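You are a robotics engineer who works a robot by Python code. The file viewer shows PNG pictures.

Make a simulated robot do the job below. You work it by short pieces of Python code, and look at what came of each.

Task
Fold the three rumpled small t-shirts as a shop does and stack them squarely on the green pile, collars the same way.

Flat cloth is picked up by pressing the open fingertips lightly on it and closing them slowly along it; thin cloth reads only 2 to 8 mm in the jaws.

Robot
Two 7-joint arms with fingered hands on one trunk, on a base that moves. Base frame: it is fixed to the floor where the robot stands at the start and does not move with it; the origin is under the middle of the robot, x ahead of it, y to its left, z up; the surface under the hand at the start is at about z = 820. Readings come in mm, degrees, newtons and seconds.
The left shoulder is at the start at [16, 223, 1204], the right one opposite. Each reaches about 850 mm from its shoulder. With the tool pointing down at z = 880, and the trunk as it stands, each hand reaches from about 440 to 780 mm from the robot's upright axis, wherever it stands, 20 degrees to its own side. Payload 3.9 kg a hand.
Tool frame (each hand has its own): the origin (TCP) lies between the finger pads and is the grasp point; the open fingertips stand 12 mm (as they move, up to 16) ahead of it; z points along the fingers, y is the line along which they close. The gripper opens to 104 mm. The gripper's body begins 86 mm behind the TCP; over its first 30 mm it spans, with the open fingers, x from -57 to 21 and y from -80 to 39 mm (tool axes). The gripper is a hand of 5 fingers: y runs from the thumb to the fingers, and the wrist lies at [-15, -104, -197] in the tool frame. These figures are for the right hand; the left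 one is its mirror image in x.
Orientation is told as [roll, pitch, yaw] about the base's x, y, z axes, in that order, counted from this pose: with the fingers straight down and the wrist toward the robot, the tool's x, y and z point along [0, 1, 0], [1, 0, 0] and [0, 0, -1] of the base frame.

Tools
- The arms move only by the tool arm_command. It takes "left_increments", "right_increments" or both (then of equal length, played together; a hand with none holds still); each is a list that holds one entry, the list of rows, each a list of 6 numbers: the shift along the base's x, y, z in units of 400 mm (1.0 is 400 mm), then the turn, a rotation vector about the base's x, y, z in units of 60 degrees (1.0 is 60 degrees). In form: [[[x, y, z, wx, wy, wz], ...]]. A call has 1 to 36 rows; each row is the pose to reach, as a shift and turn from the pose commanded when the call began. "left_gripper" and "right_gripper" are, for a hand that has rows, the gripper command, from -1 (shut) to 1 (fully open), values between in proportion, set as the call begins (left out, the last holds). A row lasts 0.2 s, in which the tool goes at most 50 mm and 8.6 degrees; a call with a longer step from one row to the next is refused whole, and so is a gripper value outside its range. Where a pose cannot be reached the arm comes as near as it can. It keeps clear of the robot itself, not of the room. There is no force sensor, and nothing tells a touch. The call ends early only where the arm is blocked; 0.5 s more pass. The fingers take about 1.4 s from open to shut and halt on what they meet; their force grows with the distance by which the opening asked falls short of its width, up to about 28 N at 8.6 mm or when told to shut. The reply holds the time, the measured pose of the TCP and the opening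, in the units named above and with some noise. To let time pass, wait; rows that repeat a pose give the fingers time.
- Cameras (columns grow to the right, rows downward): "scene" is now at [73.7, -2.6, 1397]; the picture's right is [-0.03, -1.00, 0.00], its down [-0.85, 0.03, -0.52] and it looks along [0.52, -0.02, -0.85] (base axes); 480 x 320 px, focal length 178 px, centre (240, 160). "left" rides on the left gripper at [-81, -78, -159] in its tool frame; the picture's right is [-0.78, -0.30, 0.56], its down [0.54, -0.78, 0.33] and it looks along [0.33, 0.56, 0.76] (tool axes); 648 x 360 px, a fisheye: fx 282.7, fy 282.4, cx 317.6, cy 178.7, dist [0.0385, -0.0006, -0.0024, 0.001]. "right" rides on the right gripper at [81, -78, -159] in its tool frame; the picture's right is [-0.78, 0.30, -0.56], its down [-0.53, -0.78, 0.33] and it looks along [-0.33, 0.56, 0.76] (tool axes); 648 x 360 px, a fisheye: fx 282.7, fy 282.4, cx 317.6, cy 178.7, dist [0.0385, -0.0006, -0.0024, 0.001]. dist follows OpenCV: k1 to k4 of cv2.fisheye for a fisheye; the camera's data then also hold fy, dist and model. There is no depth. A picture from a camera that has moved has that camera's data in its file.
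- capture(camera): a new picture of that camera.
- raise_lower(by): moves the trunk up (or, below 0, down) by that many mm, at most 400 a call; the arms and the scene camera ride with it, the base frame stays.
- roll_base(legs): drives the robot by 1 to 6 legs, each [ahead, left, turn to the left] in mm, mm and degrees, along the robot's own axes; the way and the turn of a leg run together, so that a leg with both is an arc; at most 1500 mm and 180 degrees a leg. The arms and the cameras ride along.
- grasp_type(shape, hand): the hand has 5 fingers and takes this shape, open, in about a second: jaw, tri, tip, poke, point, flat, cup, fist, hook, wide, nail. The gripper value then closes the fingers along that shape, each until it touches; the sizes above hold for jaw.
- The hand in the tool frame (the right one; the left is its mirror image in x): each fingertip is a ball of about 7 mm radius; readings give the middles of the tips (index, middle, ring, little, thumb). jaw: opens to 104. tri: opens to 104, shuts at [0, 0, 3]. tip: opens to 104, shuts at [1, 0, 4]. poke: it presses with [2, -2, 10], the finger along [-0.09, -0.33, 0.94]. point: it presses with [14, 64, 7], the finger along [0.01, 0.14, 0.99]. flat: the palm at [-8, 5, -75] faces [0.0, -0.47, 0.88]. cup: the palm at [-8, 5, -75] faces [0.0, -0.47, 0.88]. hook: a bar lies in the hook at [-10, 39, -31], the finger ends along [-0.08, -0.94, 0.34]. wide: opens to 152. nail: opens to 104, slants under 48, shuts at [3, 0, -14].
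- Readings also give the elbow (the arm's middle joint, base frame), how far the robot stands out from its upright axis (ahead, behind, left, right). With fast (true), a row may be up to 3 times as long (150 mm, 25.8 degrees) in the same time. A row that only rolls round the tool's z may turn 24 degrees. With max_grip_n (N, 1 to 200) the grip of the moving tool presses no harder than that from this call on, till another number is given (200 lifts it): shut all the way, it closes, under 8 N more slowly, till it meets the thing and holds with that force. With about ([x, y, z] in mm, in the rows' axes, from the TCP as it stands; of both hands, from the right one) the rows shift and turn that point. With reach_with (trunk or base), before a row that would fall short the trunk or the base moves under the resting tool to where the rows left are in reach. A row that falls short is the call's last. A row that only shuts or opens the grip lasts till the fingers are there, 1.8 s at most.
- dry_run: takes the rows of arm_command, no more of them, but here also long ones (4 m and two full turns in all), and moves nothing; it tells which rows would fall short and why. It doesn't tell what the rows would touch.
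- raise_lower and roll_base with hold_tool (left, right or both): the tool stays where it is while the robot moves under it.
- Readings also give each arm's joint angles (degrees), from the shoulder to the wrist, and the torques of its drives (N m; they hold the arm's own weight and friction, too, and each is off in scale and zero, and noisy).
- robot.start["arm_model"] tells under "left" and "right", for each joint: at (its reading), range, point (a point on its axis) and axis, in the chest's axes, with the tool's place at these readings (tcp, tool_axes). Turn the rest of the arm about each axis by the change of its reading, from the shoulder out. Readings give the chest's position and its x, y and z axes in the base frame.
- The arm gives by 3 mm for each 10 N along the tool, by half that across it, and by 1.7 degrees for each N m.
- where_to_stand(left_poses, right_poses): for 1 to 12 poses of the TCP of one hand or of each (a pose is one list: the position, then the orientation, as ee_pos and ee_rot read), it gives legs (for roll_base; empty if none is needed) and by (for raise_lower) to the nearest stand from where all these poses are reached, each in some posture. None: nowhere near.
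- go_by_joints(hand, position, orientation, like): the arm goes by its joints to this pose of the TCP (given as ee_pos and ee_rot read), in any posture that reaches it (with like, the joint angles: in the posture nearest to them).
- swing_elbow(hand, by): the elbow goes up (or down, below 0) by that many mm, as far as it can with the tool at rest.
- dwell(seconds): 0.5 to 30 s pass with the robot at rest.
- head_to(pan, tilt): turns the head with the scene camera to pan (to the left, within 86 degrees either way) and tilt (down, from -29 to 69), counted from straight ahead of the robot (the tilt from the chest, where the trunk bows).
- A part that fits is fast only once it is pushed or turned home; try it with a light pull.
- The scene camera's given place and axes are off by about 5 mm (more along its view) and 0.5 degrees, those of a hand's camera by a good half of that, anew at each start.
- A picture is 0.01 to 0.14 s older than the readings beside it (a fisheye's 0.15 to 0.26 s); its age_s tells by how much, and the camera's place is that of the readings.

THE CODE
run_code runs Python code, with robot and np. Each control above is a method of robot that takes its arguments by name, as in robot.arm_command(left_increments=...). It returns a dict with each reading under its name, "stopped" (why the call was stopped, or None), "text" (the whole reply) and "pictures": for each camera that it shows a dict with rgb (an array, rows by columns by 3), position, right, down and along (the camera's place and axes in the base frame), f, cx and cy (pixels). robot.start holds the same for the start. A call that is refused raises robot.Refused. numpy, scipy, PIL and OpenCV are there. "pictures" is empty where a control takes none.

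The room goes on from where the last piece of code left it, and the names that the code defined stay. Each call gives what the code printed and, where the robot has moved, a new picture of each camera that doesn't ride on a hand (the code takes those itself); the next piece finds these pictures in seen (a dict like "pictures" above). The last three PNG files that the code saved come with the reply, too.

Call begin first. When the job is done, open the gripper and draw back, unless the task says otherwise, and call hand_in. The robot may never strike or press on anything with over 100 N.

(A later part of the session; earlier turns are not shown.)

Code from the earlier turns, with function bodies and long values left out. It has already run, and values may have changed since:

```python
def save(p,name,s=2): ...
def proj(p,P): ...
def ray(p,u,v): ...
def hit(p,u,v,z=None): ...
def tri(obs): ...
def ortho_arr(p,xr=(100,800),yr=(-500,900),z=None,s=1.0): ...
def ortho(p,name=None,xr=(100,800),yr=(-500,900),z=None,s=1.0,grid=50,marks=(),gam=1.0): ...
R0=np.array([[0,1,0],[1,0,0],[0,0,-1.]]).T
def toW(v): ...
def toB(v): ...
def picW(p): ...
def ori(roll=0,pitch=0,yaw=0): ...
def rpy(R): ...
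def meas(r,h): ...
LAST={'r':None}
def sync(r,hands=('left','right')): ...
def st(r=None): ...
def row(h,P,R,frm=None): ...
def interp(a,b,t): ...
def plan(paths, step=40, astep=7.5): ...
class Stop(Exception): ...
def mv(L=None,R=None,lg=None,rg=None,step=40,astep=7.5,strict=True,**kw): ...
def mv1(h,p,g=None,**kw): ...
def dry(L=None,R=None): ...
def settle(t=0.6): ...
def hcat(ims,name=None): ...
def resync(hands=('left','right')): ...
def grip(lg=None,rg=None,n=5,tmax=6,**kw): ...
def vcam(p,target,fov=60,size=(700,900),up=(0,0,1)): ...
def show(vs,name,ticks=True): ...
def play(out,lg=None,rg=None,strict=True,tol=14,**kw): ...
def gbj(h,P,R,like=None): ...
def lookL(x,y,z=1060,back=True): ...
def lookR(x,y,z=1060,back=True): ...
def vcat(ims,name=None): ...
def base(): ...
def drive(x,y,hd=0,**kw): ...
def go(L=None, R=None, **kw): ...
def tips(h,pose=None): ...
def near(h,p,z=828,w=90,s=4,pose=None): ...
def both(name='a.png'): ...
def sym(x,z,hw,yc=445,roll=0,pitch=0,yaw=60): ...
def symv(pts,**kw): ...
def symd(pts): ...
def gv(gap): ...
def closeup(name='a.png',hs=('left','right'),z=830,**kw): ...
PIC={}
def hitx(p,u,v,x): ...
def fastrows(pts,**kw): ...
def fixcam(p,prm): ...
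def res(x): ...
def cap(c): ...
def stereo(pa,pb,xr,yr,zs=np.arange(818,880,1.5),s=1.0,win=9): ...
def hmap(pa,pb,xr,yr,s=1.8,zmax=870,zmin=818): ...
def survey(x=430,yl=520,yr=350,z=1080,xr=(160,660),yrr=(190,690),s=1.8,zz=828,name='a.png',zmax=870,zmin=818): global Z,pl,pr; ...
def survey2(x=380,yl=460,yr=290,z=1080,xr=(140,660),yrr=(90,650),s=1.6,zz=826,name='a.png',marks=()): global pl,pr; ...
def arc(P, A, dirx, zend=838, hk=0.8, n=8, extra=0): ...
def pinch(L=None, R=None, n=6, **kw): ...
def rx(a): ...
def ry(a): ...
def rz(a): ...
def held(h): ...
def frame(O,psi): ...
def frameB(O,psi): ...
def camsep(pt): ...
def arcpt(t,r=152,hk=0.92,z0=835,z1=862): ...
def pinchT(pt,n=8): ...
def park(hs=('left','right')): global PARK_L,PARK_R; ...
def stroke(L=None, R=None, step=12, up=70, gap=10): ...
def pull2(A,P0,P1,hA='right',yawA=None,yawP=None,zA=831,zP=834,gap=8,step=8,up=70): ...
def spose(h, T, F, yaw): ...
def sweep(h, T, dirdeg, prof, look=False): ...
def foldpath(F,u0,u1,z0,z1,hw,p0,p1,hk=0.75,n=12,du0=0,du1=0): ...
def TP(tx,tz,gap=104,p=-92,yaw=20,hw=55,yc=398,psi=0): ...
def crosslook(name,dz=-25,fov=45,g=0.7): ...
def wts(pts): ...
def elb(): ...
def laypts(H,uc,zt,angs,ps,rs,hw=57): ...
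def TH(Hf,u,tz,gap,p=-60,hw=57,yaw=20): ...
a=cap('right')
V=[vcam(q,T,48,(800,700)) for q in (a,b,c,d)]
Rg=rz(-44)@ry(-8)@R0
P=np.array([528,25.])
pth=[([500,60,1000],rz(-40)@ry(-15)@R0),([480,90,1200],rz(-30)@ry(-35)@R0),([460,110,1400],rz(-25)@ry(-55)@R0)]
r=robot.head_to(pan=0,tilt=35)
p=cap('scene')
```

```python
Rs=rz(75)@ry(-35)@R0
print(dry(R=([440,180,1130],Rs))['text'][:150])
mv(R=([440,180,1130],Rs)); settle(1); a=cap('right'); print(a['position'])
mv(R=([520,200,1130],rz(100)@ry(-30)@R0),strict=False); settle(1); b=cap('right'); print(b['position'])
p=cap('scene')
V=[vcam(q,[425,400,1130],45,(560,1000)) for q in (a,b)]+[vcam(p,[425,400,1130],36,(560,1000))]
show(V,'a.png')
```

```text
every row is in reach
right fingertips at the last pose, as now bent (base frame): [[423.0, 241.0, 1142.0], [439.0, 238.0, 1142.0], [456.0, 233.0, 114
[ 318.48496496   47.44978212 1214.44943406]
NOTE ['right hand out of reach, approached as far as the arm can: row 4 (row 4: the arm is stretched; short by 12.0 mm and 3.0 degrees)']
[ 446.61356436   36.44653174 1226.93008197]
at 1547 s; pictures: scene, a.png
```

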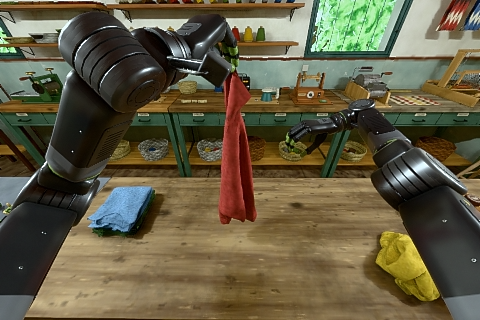

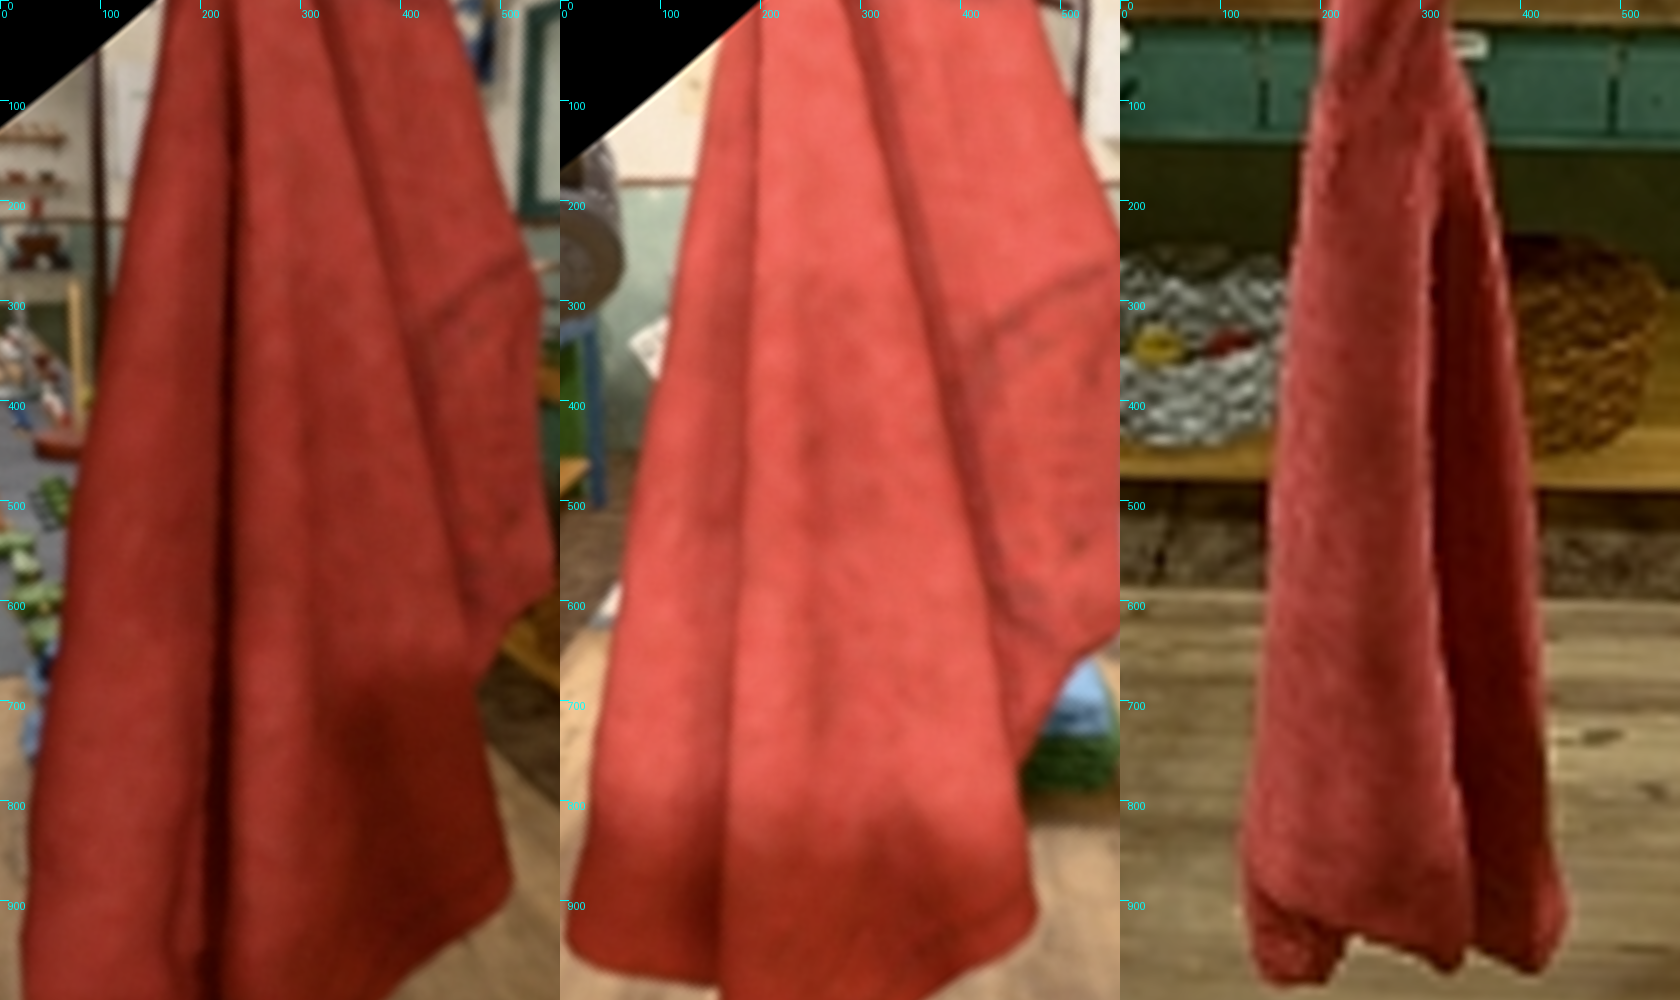

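```python
V=[vcam(q,[410,400,1100],62,(800,1100)) for q in (a,b)]
show(V,'a.png')
```

```text
at 1547 s; pictures: a.png
```

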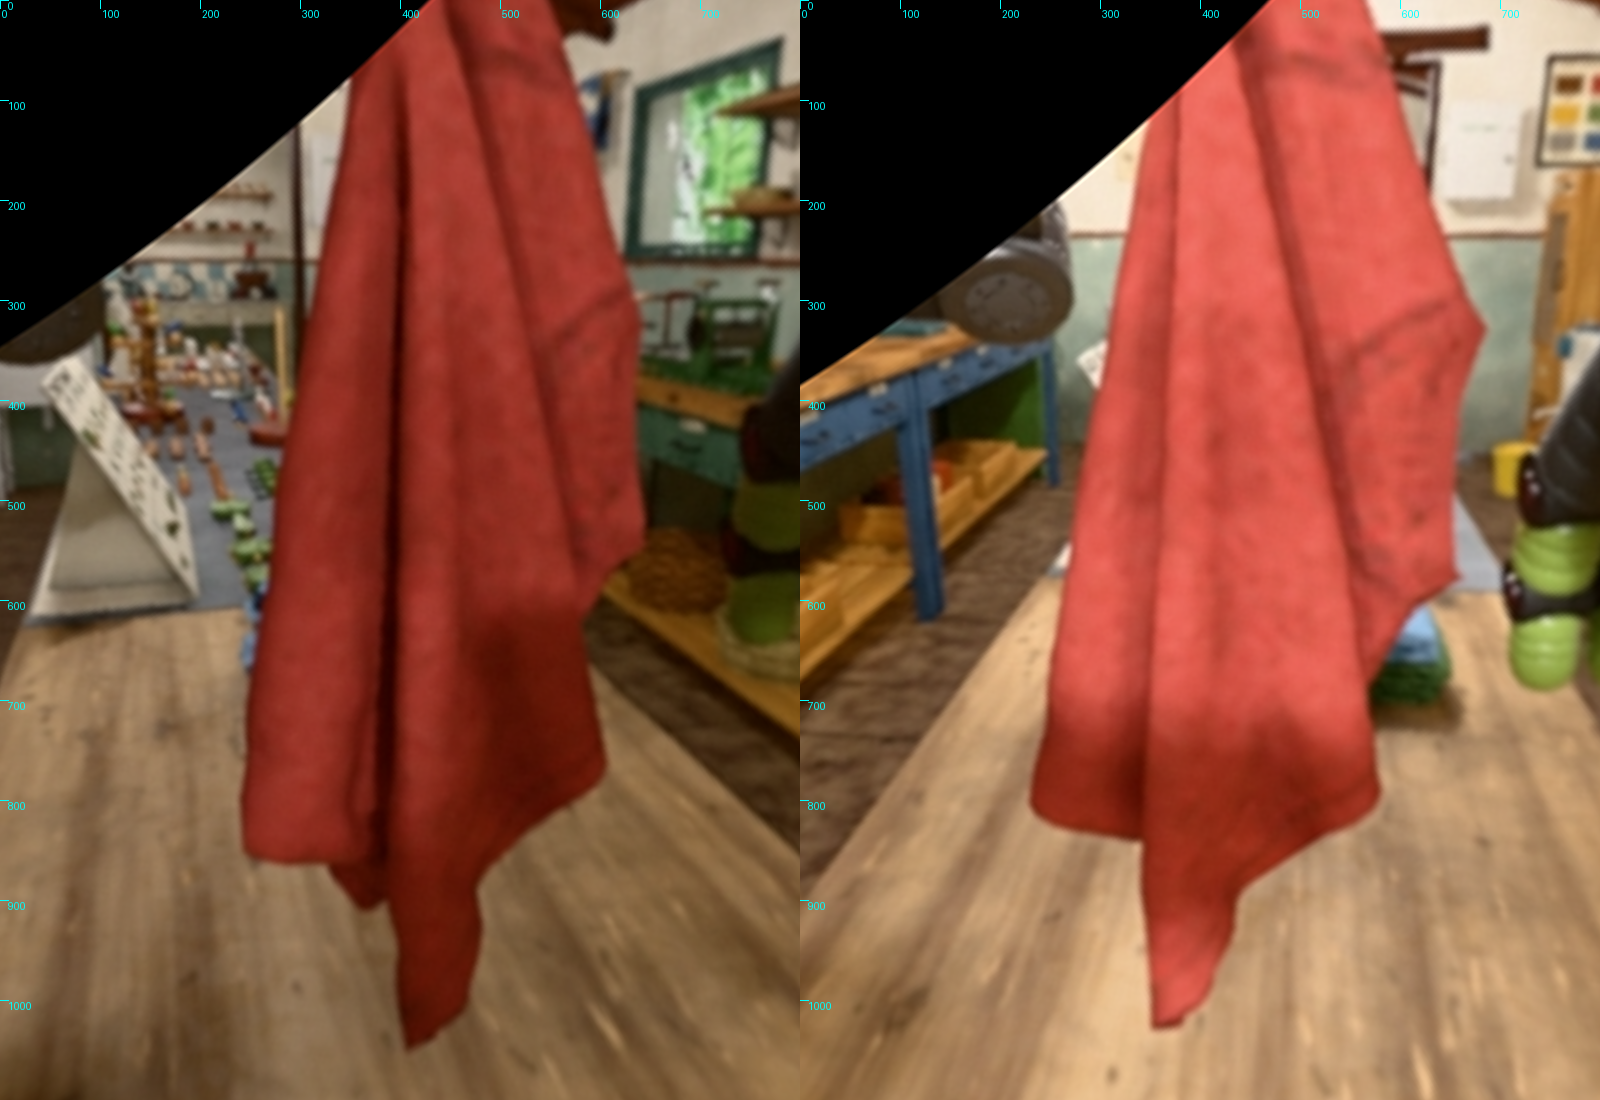

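```python
mv(R=[([420,80,1150],rz(40)@ry(-15)@R0),([330,-60,1150],ori(0,0,10))])
pth=[([470,260,1400],rz(-35)@ry(-55)@R0),([480,170,1370],rz(-40)@ry(-55)@R0)]
pth2=[([490,200,1300],rz(-40)@ry(-50)@R0),([505,340,1150],rz(-45)@ry(-35)@R0),([520,490,990],rz(-50)@ry(-15)@R0),([530,640,850],rz(-55)@ry(-5)@R0)]
print(dry(L=pth+pth2)['text'][:200])
mv(L=pth,step=20); settle(2)
mv(L=pth2,step=25); settle(0.8)
r=robot.head_to(pan=0,tilt=62); LAST['r']=r
pr=lookR(440,370,1080,back=False); p=cap('scene')
hcat([ortho(q,None,xr=(140,720),yr=(60,720),z=830,s=1.4) for q in (pr,p)],'a.png')
```

```text
every row is in reach
left fingertips at the last pose, as now bent (base frame): [[481.0, 669.0, 848.0], [494.0, 680.0, 849.0], [505.0, 694.0, 851.0], [516.0, 702.0, 863.0], [478.0, 682.0, 851.0]]
at 1568 s; pictures: scene, a.png
```

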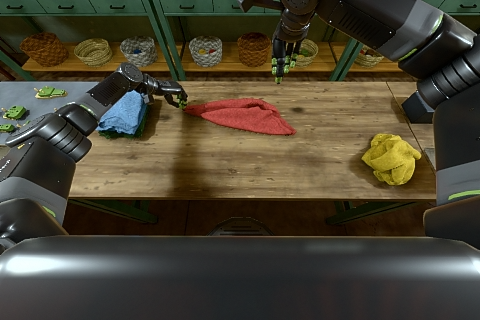

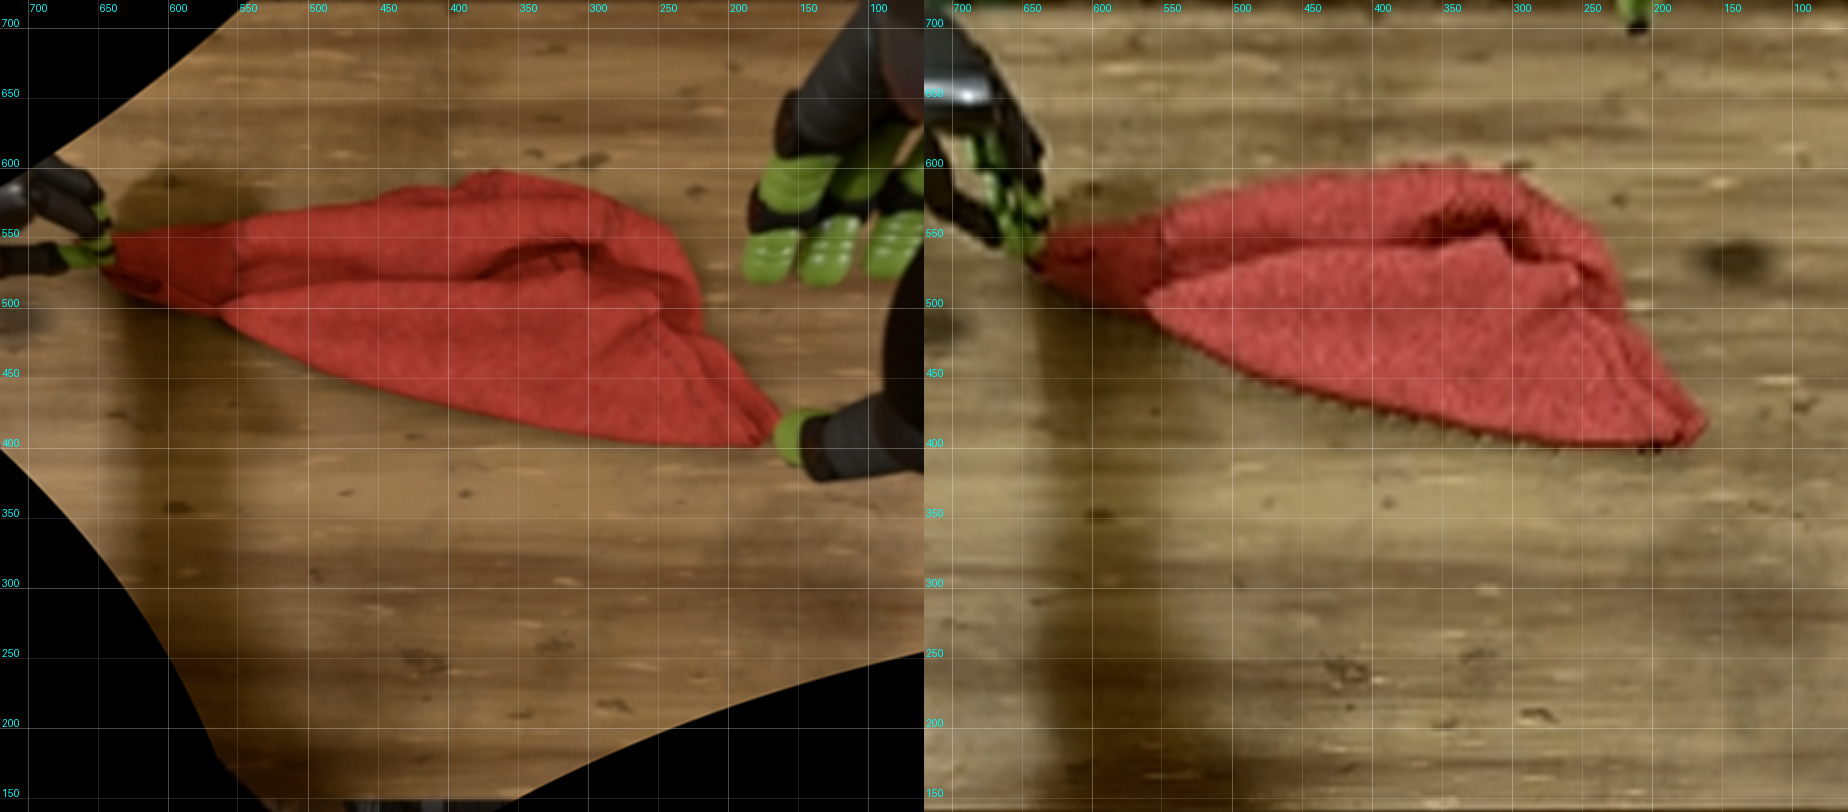

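```python
mv(R=([590,290,1000],ori(0,15,10)),strict=False); settle(); a=cap('right'); print(a['position'])
ortho(a,'a.png',xr=(380,680),yr=(120,620),z=828,s=3,gam=0.8)
mv(R=([540,140,960],ori(0,0,60)),strict=False); settle(); b=cap('right'); print(b['position'])
show([vcam(b,[550,330,830],55,(1100,800))],'b.png')
```

```text
[ 528.15693097  373.65836419 1175.09614854]
[ 411.37807426  112.83838939 1119.49944639]
at 1573 s; pictures: scene, a.png, b.png
```

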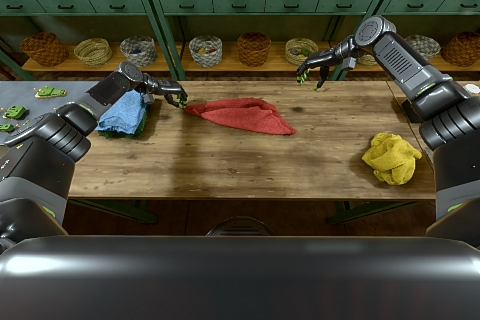

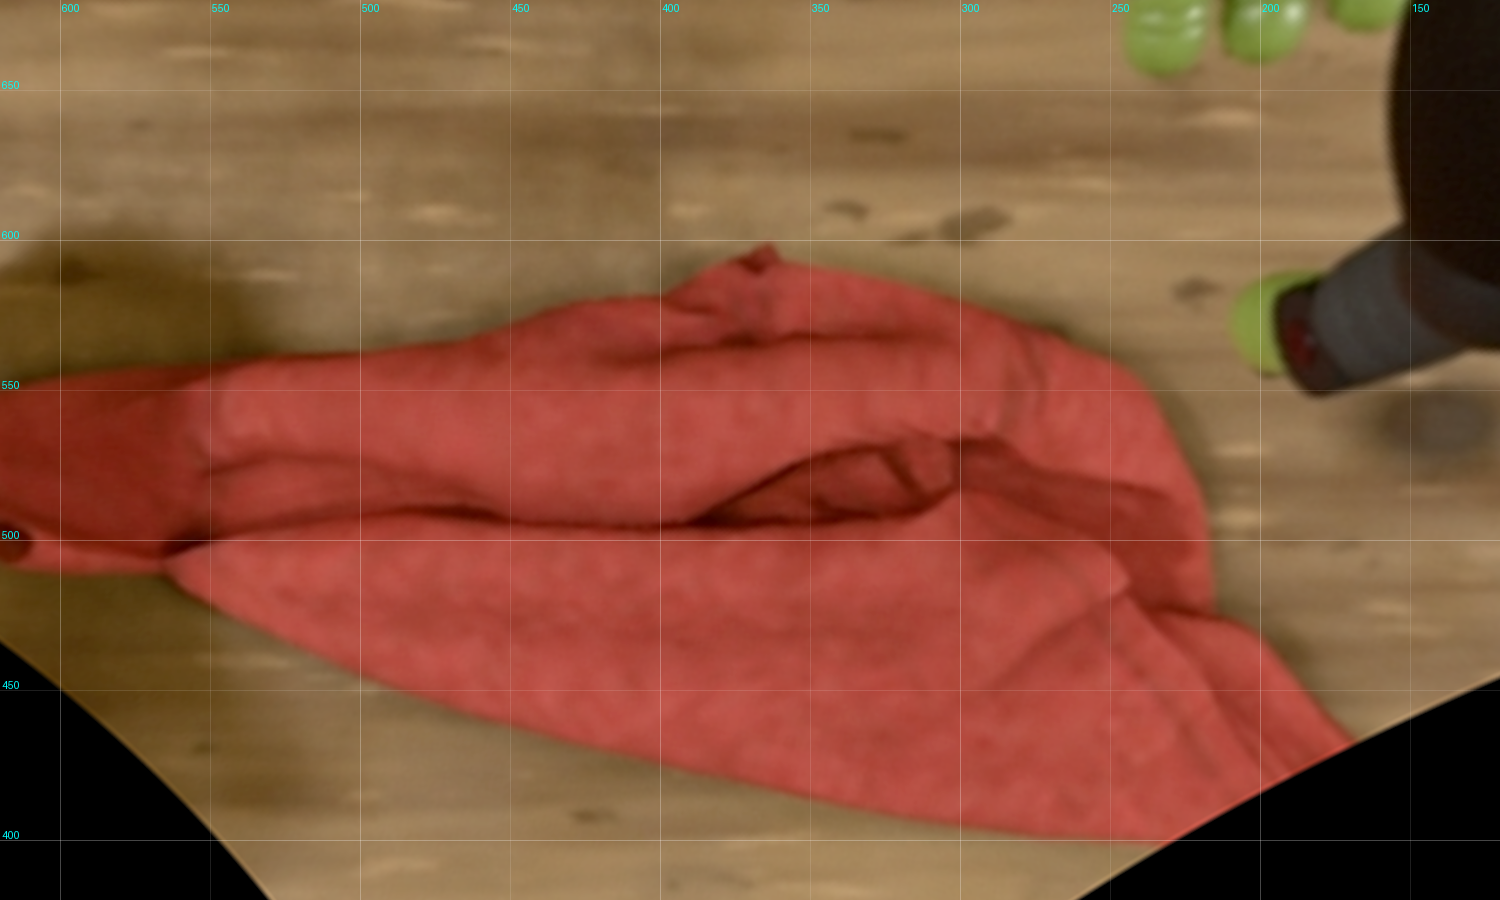

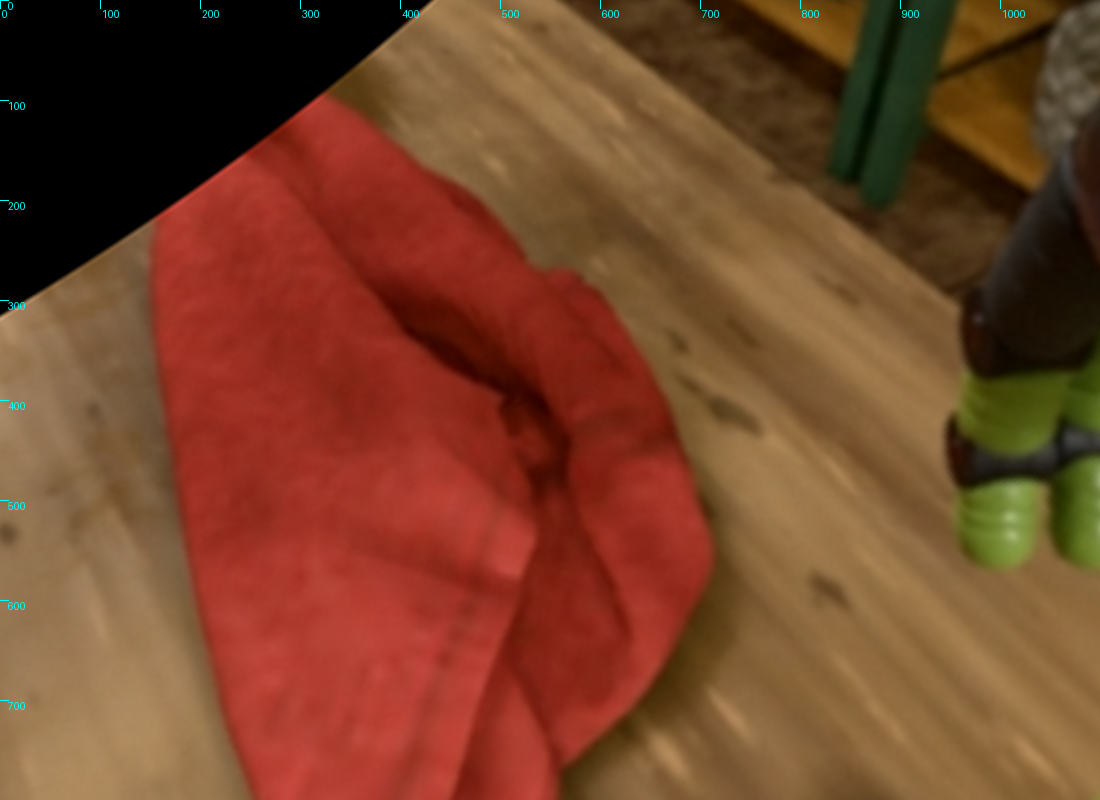

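```python
mv(L=([530,645,836],None),step=8); grip(lg=gv(30))
mv(L=([525,650,920],None),step=15)
drive(-50,410,0)
park()
survey2(x=520,yl=540,yr=300,z=1020,xr=(380,660),yrr=(180,700),s=1.8,zz=828)
```

```text
gaps 27.9 40.5 t 1577.2
base [-51.2 408.7   0. ]
at 1592 s; pictures: scene, a.png
```

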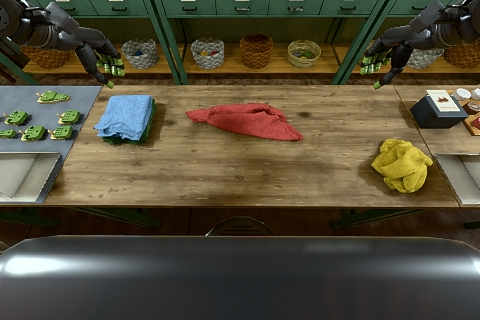

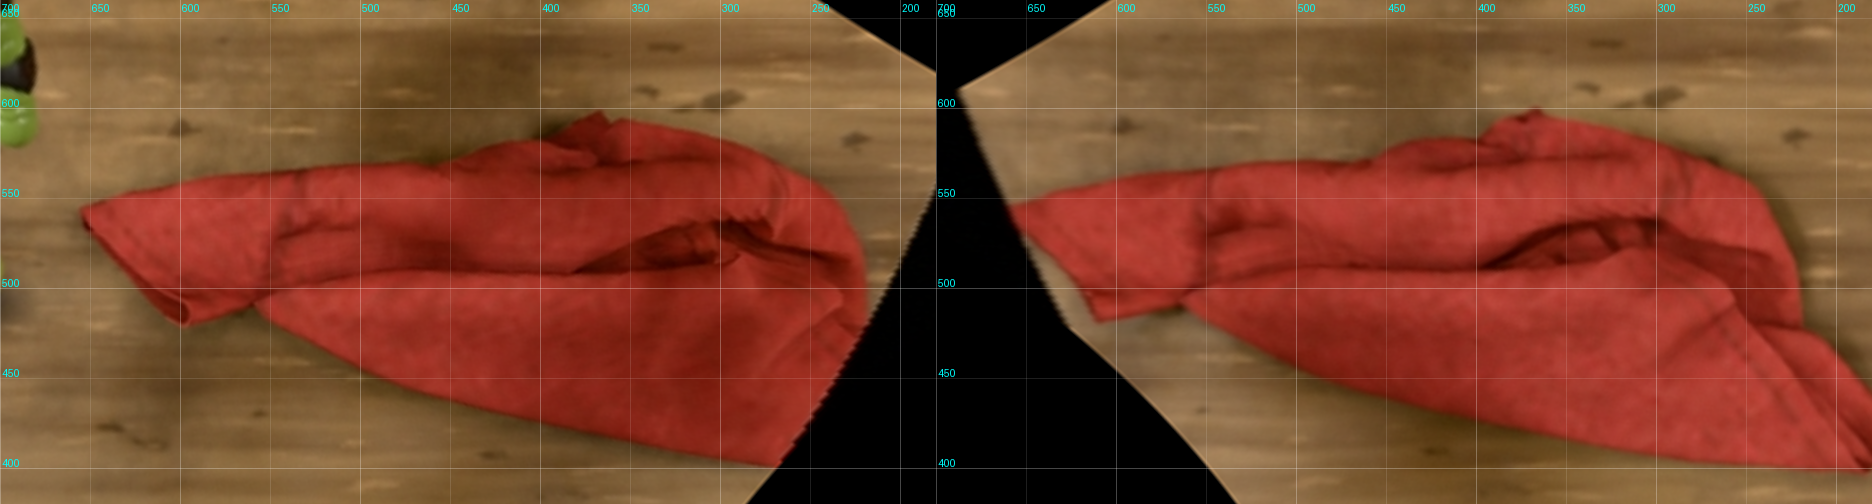

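```python
Fs=frame([0,412],0)
def SH(xl,yl,xr,yr,z,p=10,yaw=12,roll=10):
    a=frame([0,0],0)(0,z,0,p=p,yaw=yaw,roll=roll); return (([xl,yl,z],a[0][1]),([xr,yr,z],a[1][1]))
mv(*SH(520,580,520,240,960),lg=gv(32),rg=gv(32))
go(*SH(551,545,558,280,880)); closeup('b.png',z=835,w=100,s=3.5)
mv(*SH(551,545,558,280,834),step=10); settle(0.5); st()
pinchT(SH(544,545,551,280,831.5),n=5); print(held('left'),held('right'))
mv(*SH(530,545,535,280,930,p=0),step=15); settle(0.8); print(held('left'),held('right'))
PIC['left']=cap('left'); PIC['right']=cap('right')
show([vcam(PIC['left'],[530,320,880],55,(800,600)),vcam(PIC['right'],[530,510,880],55,(800,600))],'a.png')
```

```text
left [553.6 545.6 836.6] [-11.8   7.1 -12. ] gap 31.5 err [2.6 0.6 2.6] q [65.7, 27.3, -81.3, 61.3, 68.9, -45.2, 28.4] elb [ 231.  768. 1111.]
right [556.9 282.1 837.2] [11.4  7.6 12. ] gap 32.9 err [-1.1  2.1  3.2] q [61.9, 25.1, -72.5, 60.1, 63.1, -50.0, 26.7] elb [ 233.   62. 1097.]
base [-51. 409.] 0.0 chest [ -78.  409. 1237.] t 1599.8 stopped None
gaps 0.0 0.0 t 1602.7
12.0 14.5
13.0 15.2
at 1605 s; pictures: scene, b.png, a.png
```

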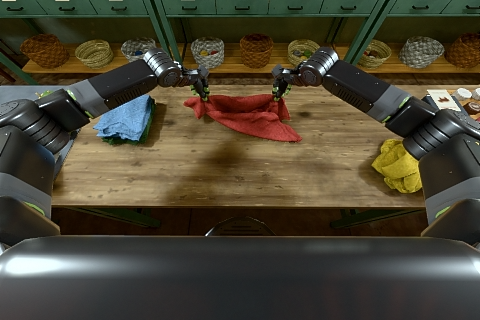

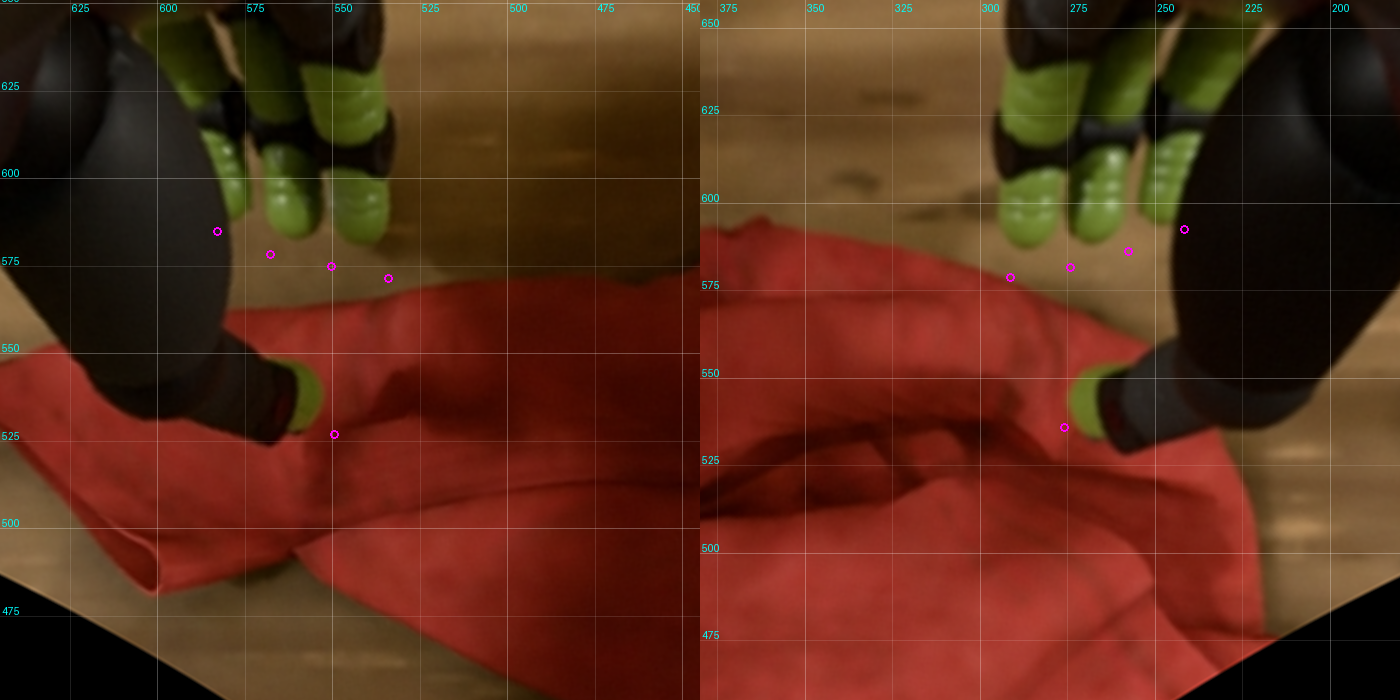

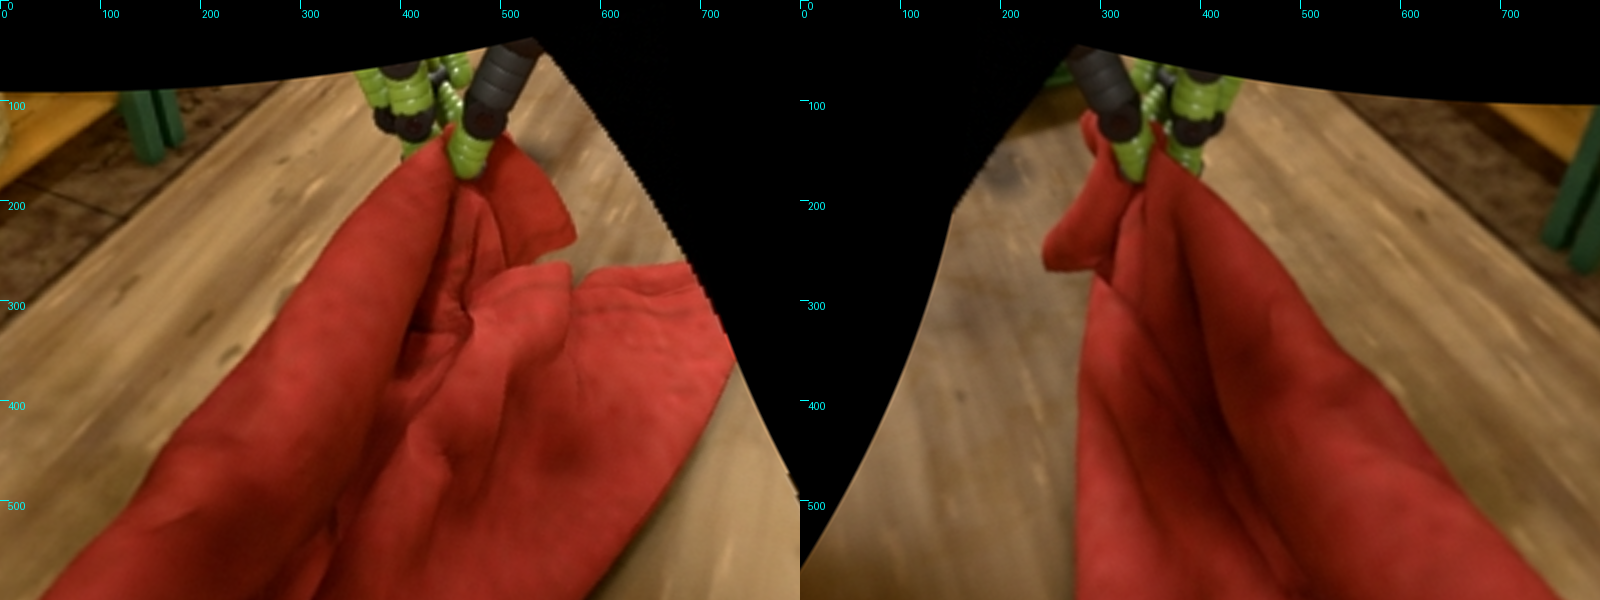

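```python
pts=[Fs(490,1050,134,p=-10,yaw=12),Fs(450,1180,135,p=-25,yaw=12),Fs(420,1290,136,p=-35,yaw=12)]
symd(pts); symv(pts,step=30); settle(1.5); print(held('left'),held('right'))
r=robot.head_to(pan=0,tilt=40); LAST['r']=r
p=cap('scene'); show([vcam(p,[420,412,1090],65,(1000,900))],'a.png')
```

```text
['every row is in reach']
13.0 14.4
at 1611 s; pictures: scene, a.png
```

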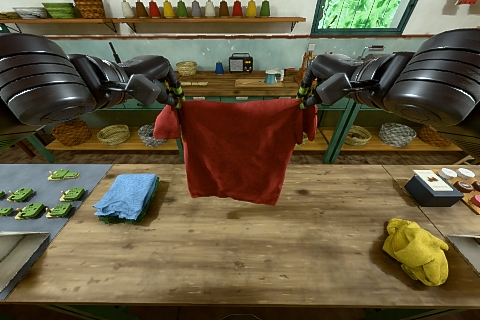

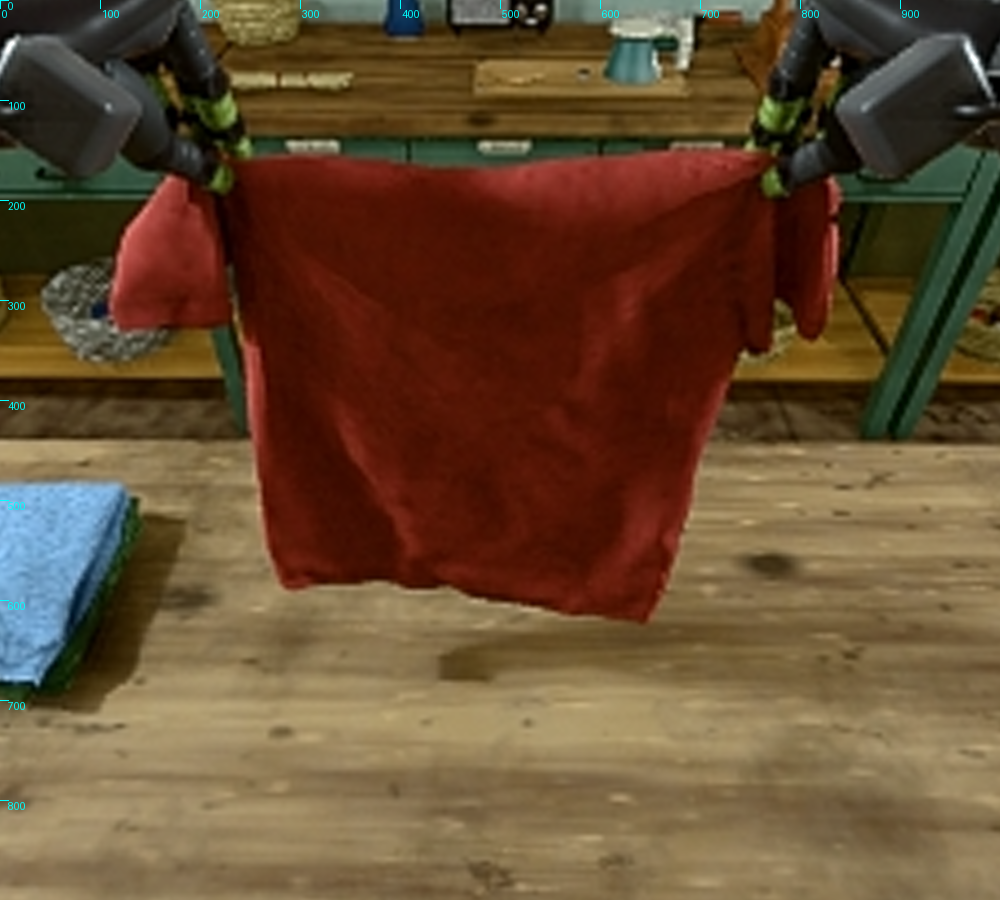

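```python
drive(-225,410,0); 
r=robot.head_to(pan=0,tilt=62); LAST['r']=r
Fs=frame([0,400],0)
pts=[Fs(230,1290,136,p=-35,yaw=14),Fs(110,1260,136,p=-5,yaw=45,roll=0)]
def Q(x,z,hw,p,yaw,roll=0): return sym(x,z,hw,yc=400,roll=roll,pitch=p,yaw=yaw)
st()
for yaw,p in ((14,-20),(30,-10),(45,0),(60,0),(30,10)):
    pts=[Q(230,1290,136,-30,20),Q(110,1250,136,p,yaw),Q(105,1090,136,p,yaw),Q(200,1000,136,p,yaw),Q(350,930,136,0,20)]
    print(yaw,p); symd(pts)
```

```text
base [-2.318e+02  4.120e+02  1.000e-01]
left [ 238.7  553.7 1290.9] [ -1.6 -36.4 -14.7] gap 0.0 err [-0.  -0.4  0.5] q [97.0, 55.2, -63.4, 128.5, 50.9, -72.4, 61.2] elb [ -23.  892. 1266.]
right [ 236.6  277.5 1291.6] [  1.3 -36.2  14.5] gap 0.0 err [ 0.3  0.3 -0.4] q [90.0, 50.6, -54.3, 128.9, 48.8, -79.5, 58.6] elb [  -3.  -58. 1246.]
base [-232.  412.] 0.1 chest [-260.  410. 1235.] t 1614.8 stopped None
14 -20
['left hand would fall short: row 3, 4 (row 3: joint 4 at its end (1 is at the shoulder); short by 145.0 mm and 0.0 degrees; another posture of the arm reaches the last pose; with reach_with the robot looks for a place from which the rows are in reach)', 'right hand would fall short: row 3, 4 (row 3: joint 4 at its end (1 is at the shoulder); short by 152.0 mm and 0.0 degrees; another posture of the arm reaches the last pose; with reach_with the robot looks for a place from which the rows are in reach)']
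30 -10
['left hand would fall short: row 3 (row 3: joint 4 at its end (1 is at the shoulder); short by 50.0 mm and 0.0 degrees; another posture of the arm reaches the last pose; with reach_with the robot looks for a place from which the rows are in reach)', 'right hand would fall short: row 3 (row 3: joint 4 at its end (1 is at the shoulder); short by 51.0 mm and 0.0 degrees; another posture of the arm reaches the last pose; with reach_with the robot looks for a place from which the rows are in reach)']
45 0
['every row is in reach']
60 0
['every row is in reach']
30 10
['every row is in reach']
at 1615 s; pictures: scene
```

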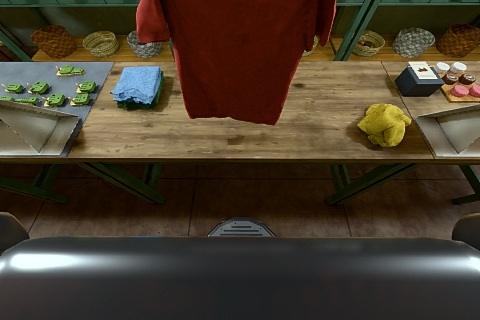

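```python
symv([Q(230,1290,136,-30,20),Q(110,1250,136,10,30)],step=20); settle(1.5)
symv([Q(105,1090,136,10,30)],step=25); settle(0.8)
p=cap('scene'); save(p,'b.png',2)
symv([Q(200,1000,136,10,30),Q(350,930,136,5,20)],step=20)
drive(-55,405,0); resync(); st()
p=cap('scene'); ortho(p,'a.png',xr=(100,700),yr=(120,700),z=828,s=1.5)
```

```text
base [-4.980e+01  4.053e+02  4.000e-01]
left [534.6 529.8 929.2] [  0.1   5.  -19.8] gap 0.0 err [0. 0. 0.] q [76.1, 32.2, -83.8, 81.4, 60.6, -59.0, 34.1] elb [ 239.  786. 1158.]
right [534.6 258.  931.9] [ 0.   5.4 20.2] gap 0.0 err [0. 0. 0.] q [72.5, 34.9, -77.5, 82.2, 59.9, -61.6, 29.7] elb [ 232.    9. 1146.]
base [-50. 405.] 0.4 chest [ -74.  403. 1228.] t 1629.5 stopped None
at 1629 s; pictures: scene, b.png, a.png
```

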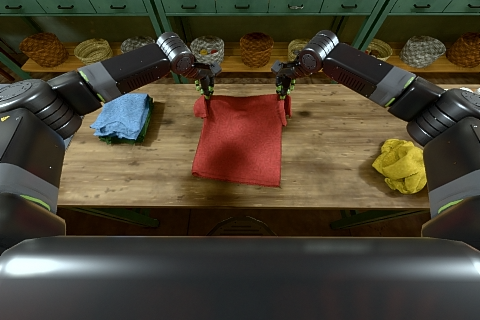

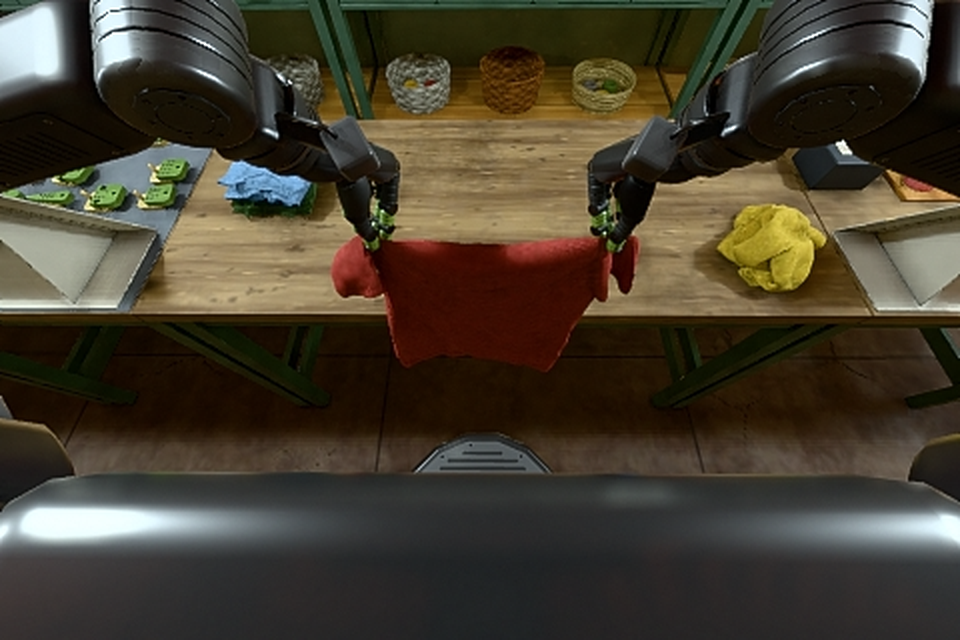

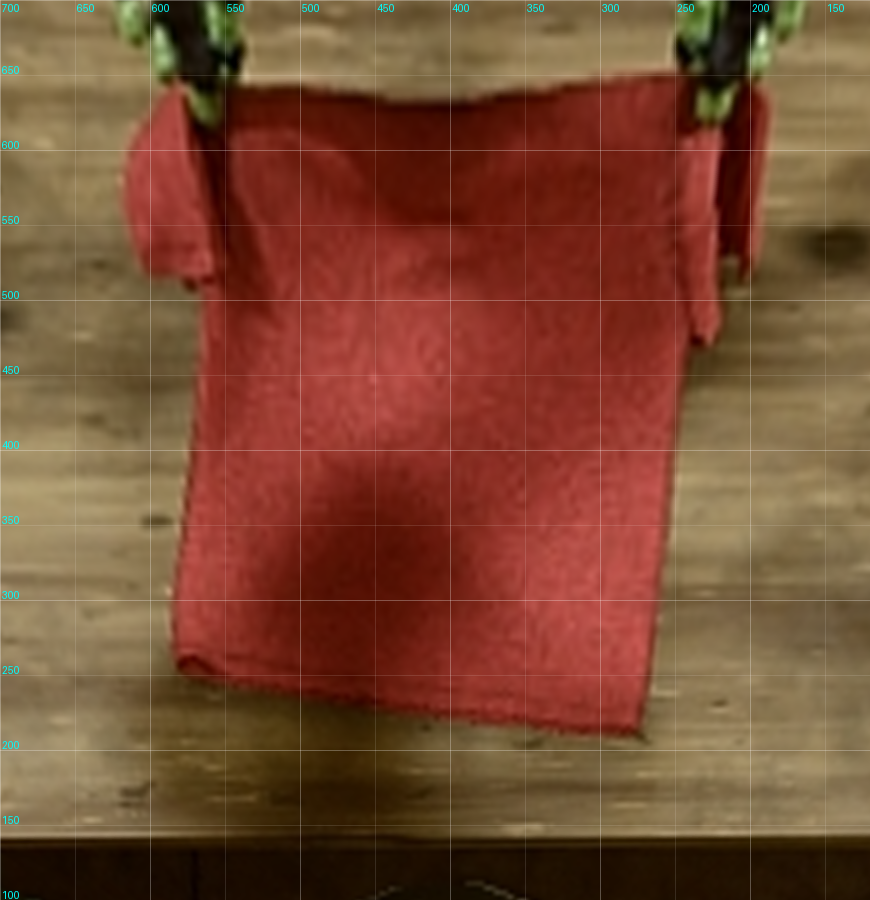

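```python
def Q2(xl,yl,xr,yr,z,p=0,yaw=20,roll=0):
    a=sym(0,z,0,yc=0,roll=roll,pitch=p,yaw=yaw); return (([xl,yl,z],a[0][1]),([xr,yr,z],a[1][1]))
pts=[Q2(530,528,533,260,912,p=-5),Q2(505,512,516,276,882,p=-15),Q2(478,497,497,291,855,p=-20),Q2(462,492,487,296,840,p=-20)]
print([camsep(p) for p in pts]); symd(pts)
symv(pts,step=10); settle(0.8)
p=cap('scene'); ortho(p,'a.png',xr=(100,700),yr=(120,700),z=828,s=1.5)
PIC['left']=cap('left'); PIC['right']=cap('right')
hcat([ortho(PIC[h],None,xr=(380,640),yr=(150,640),z=828,s=1.9) for h in ('left','right')],'b.png')
```

```text
[178, 164, 142, 133]
['every row is in reach']
at 1634 s; pictures: scene, a.png, b.png
```

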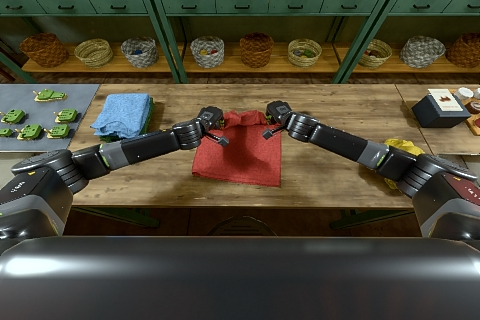

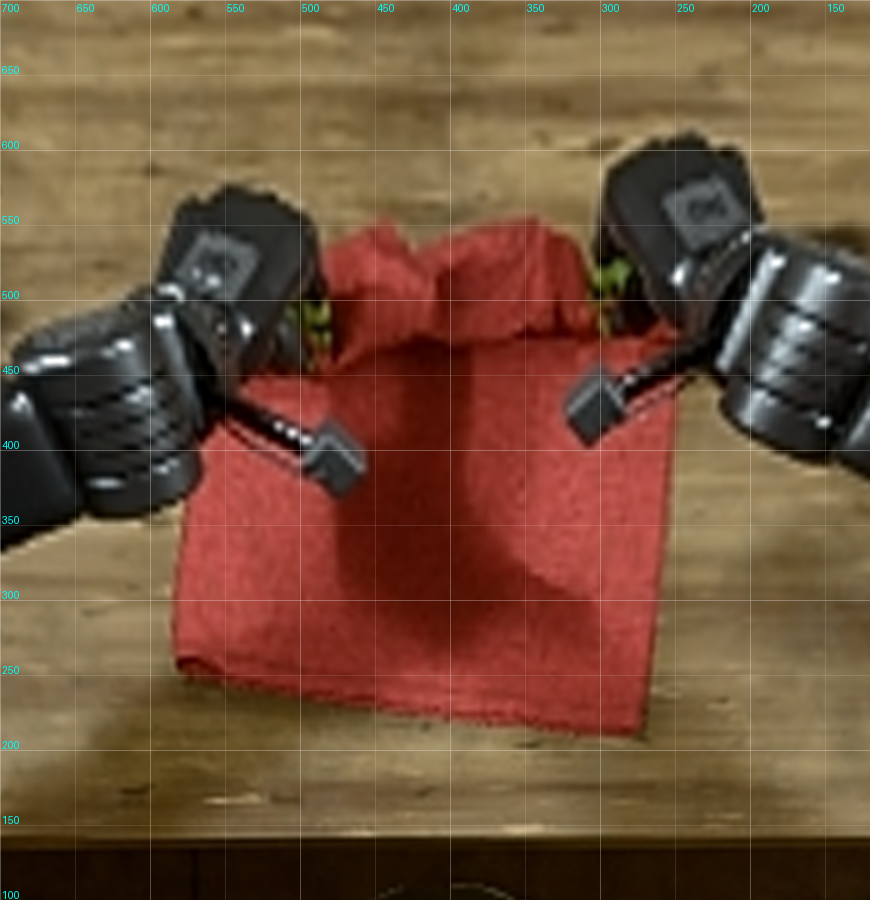

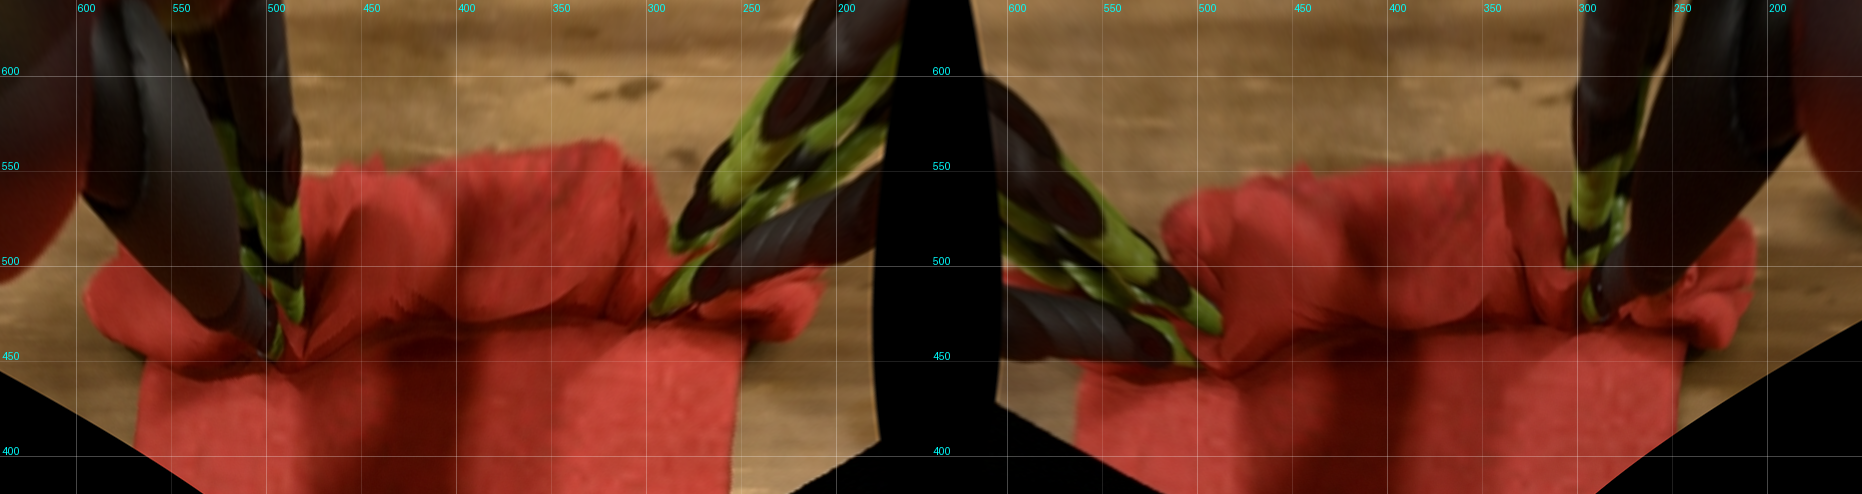

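```python
pts=[Q2(490,515,510,275,843,p=-15),Q2(530,530,540,260,840,p=-8),Q2(550,532,552,257,837,p=-5)]
symv(pts,step=8); settle(0.5)
grip(gv(30),gv(30))
symv([Q2(550,535,552,254,920,p=-5)],step=15)
park()
survey2(x=420,yl=500,yr=300,xr=(140,700),yrr=(120,700),s=1.6)
```

```text
gaps 21.6 29.4 t 1641.1
at 1653 s; pictures: scene, a.png
```

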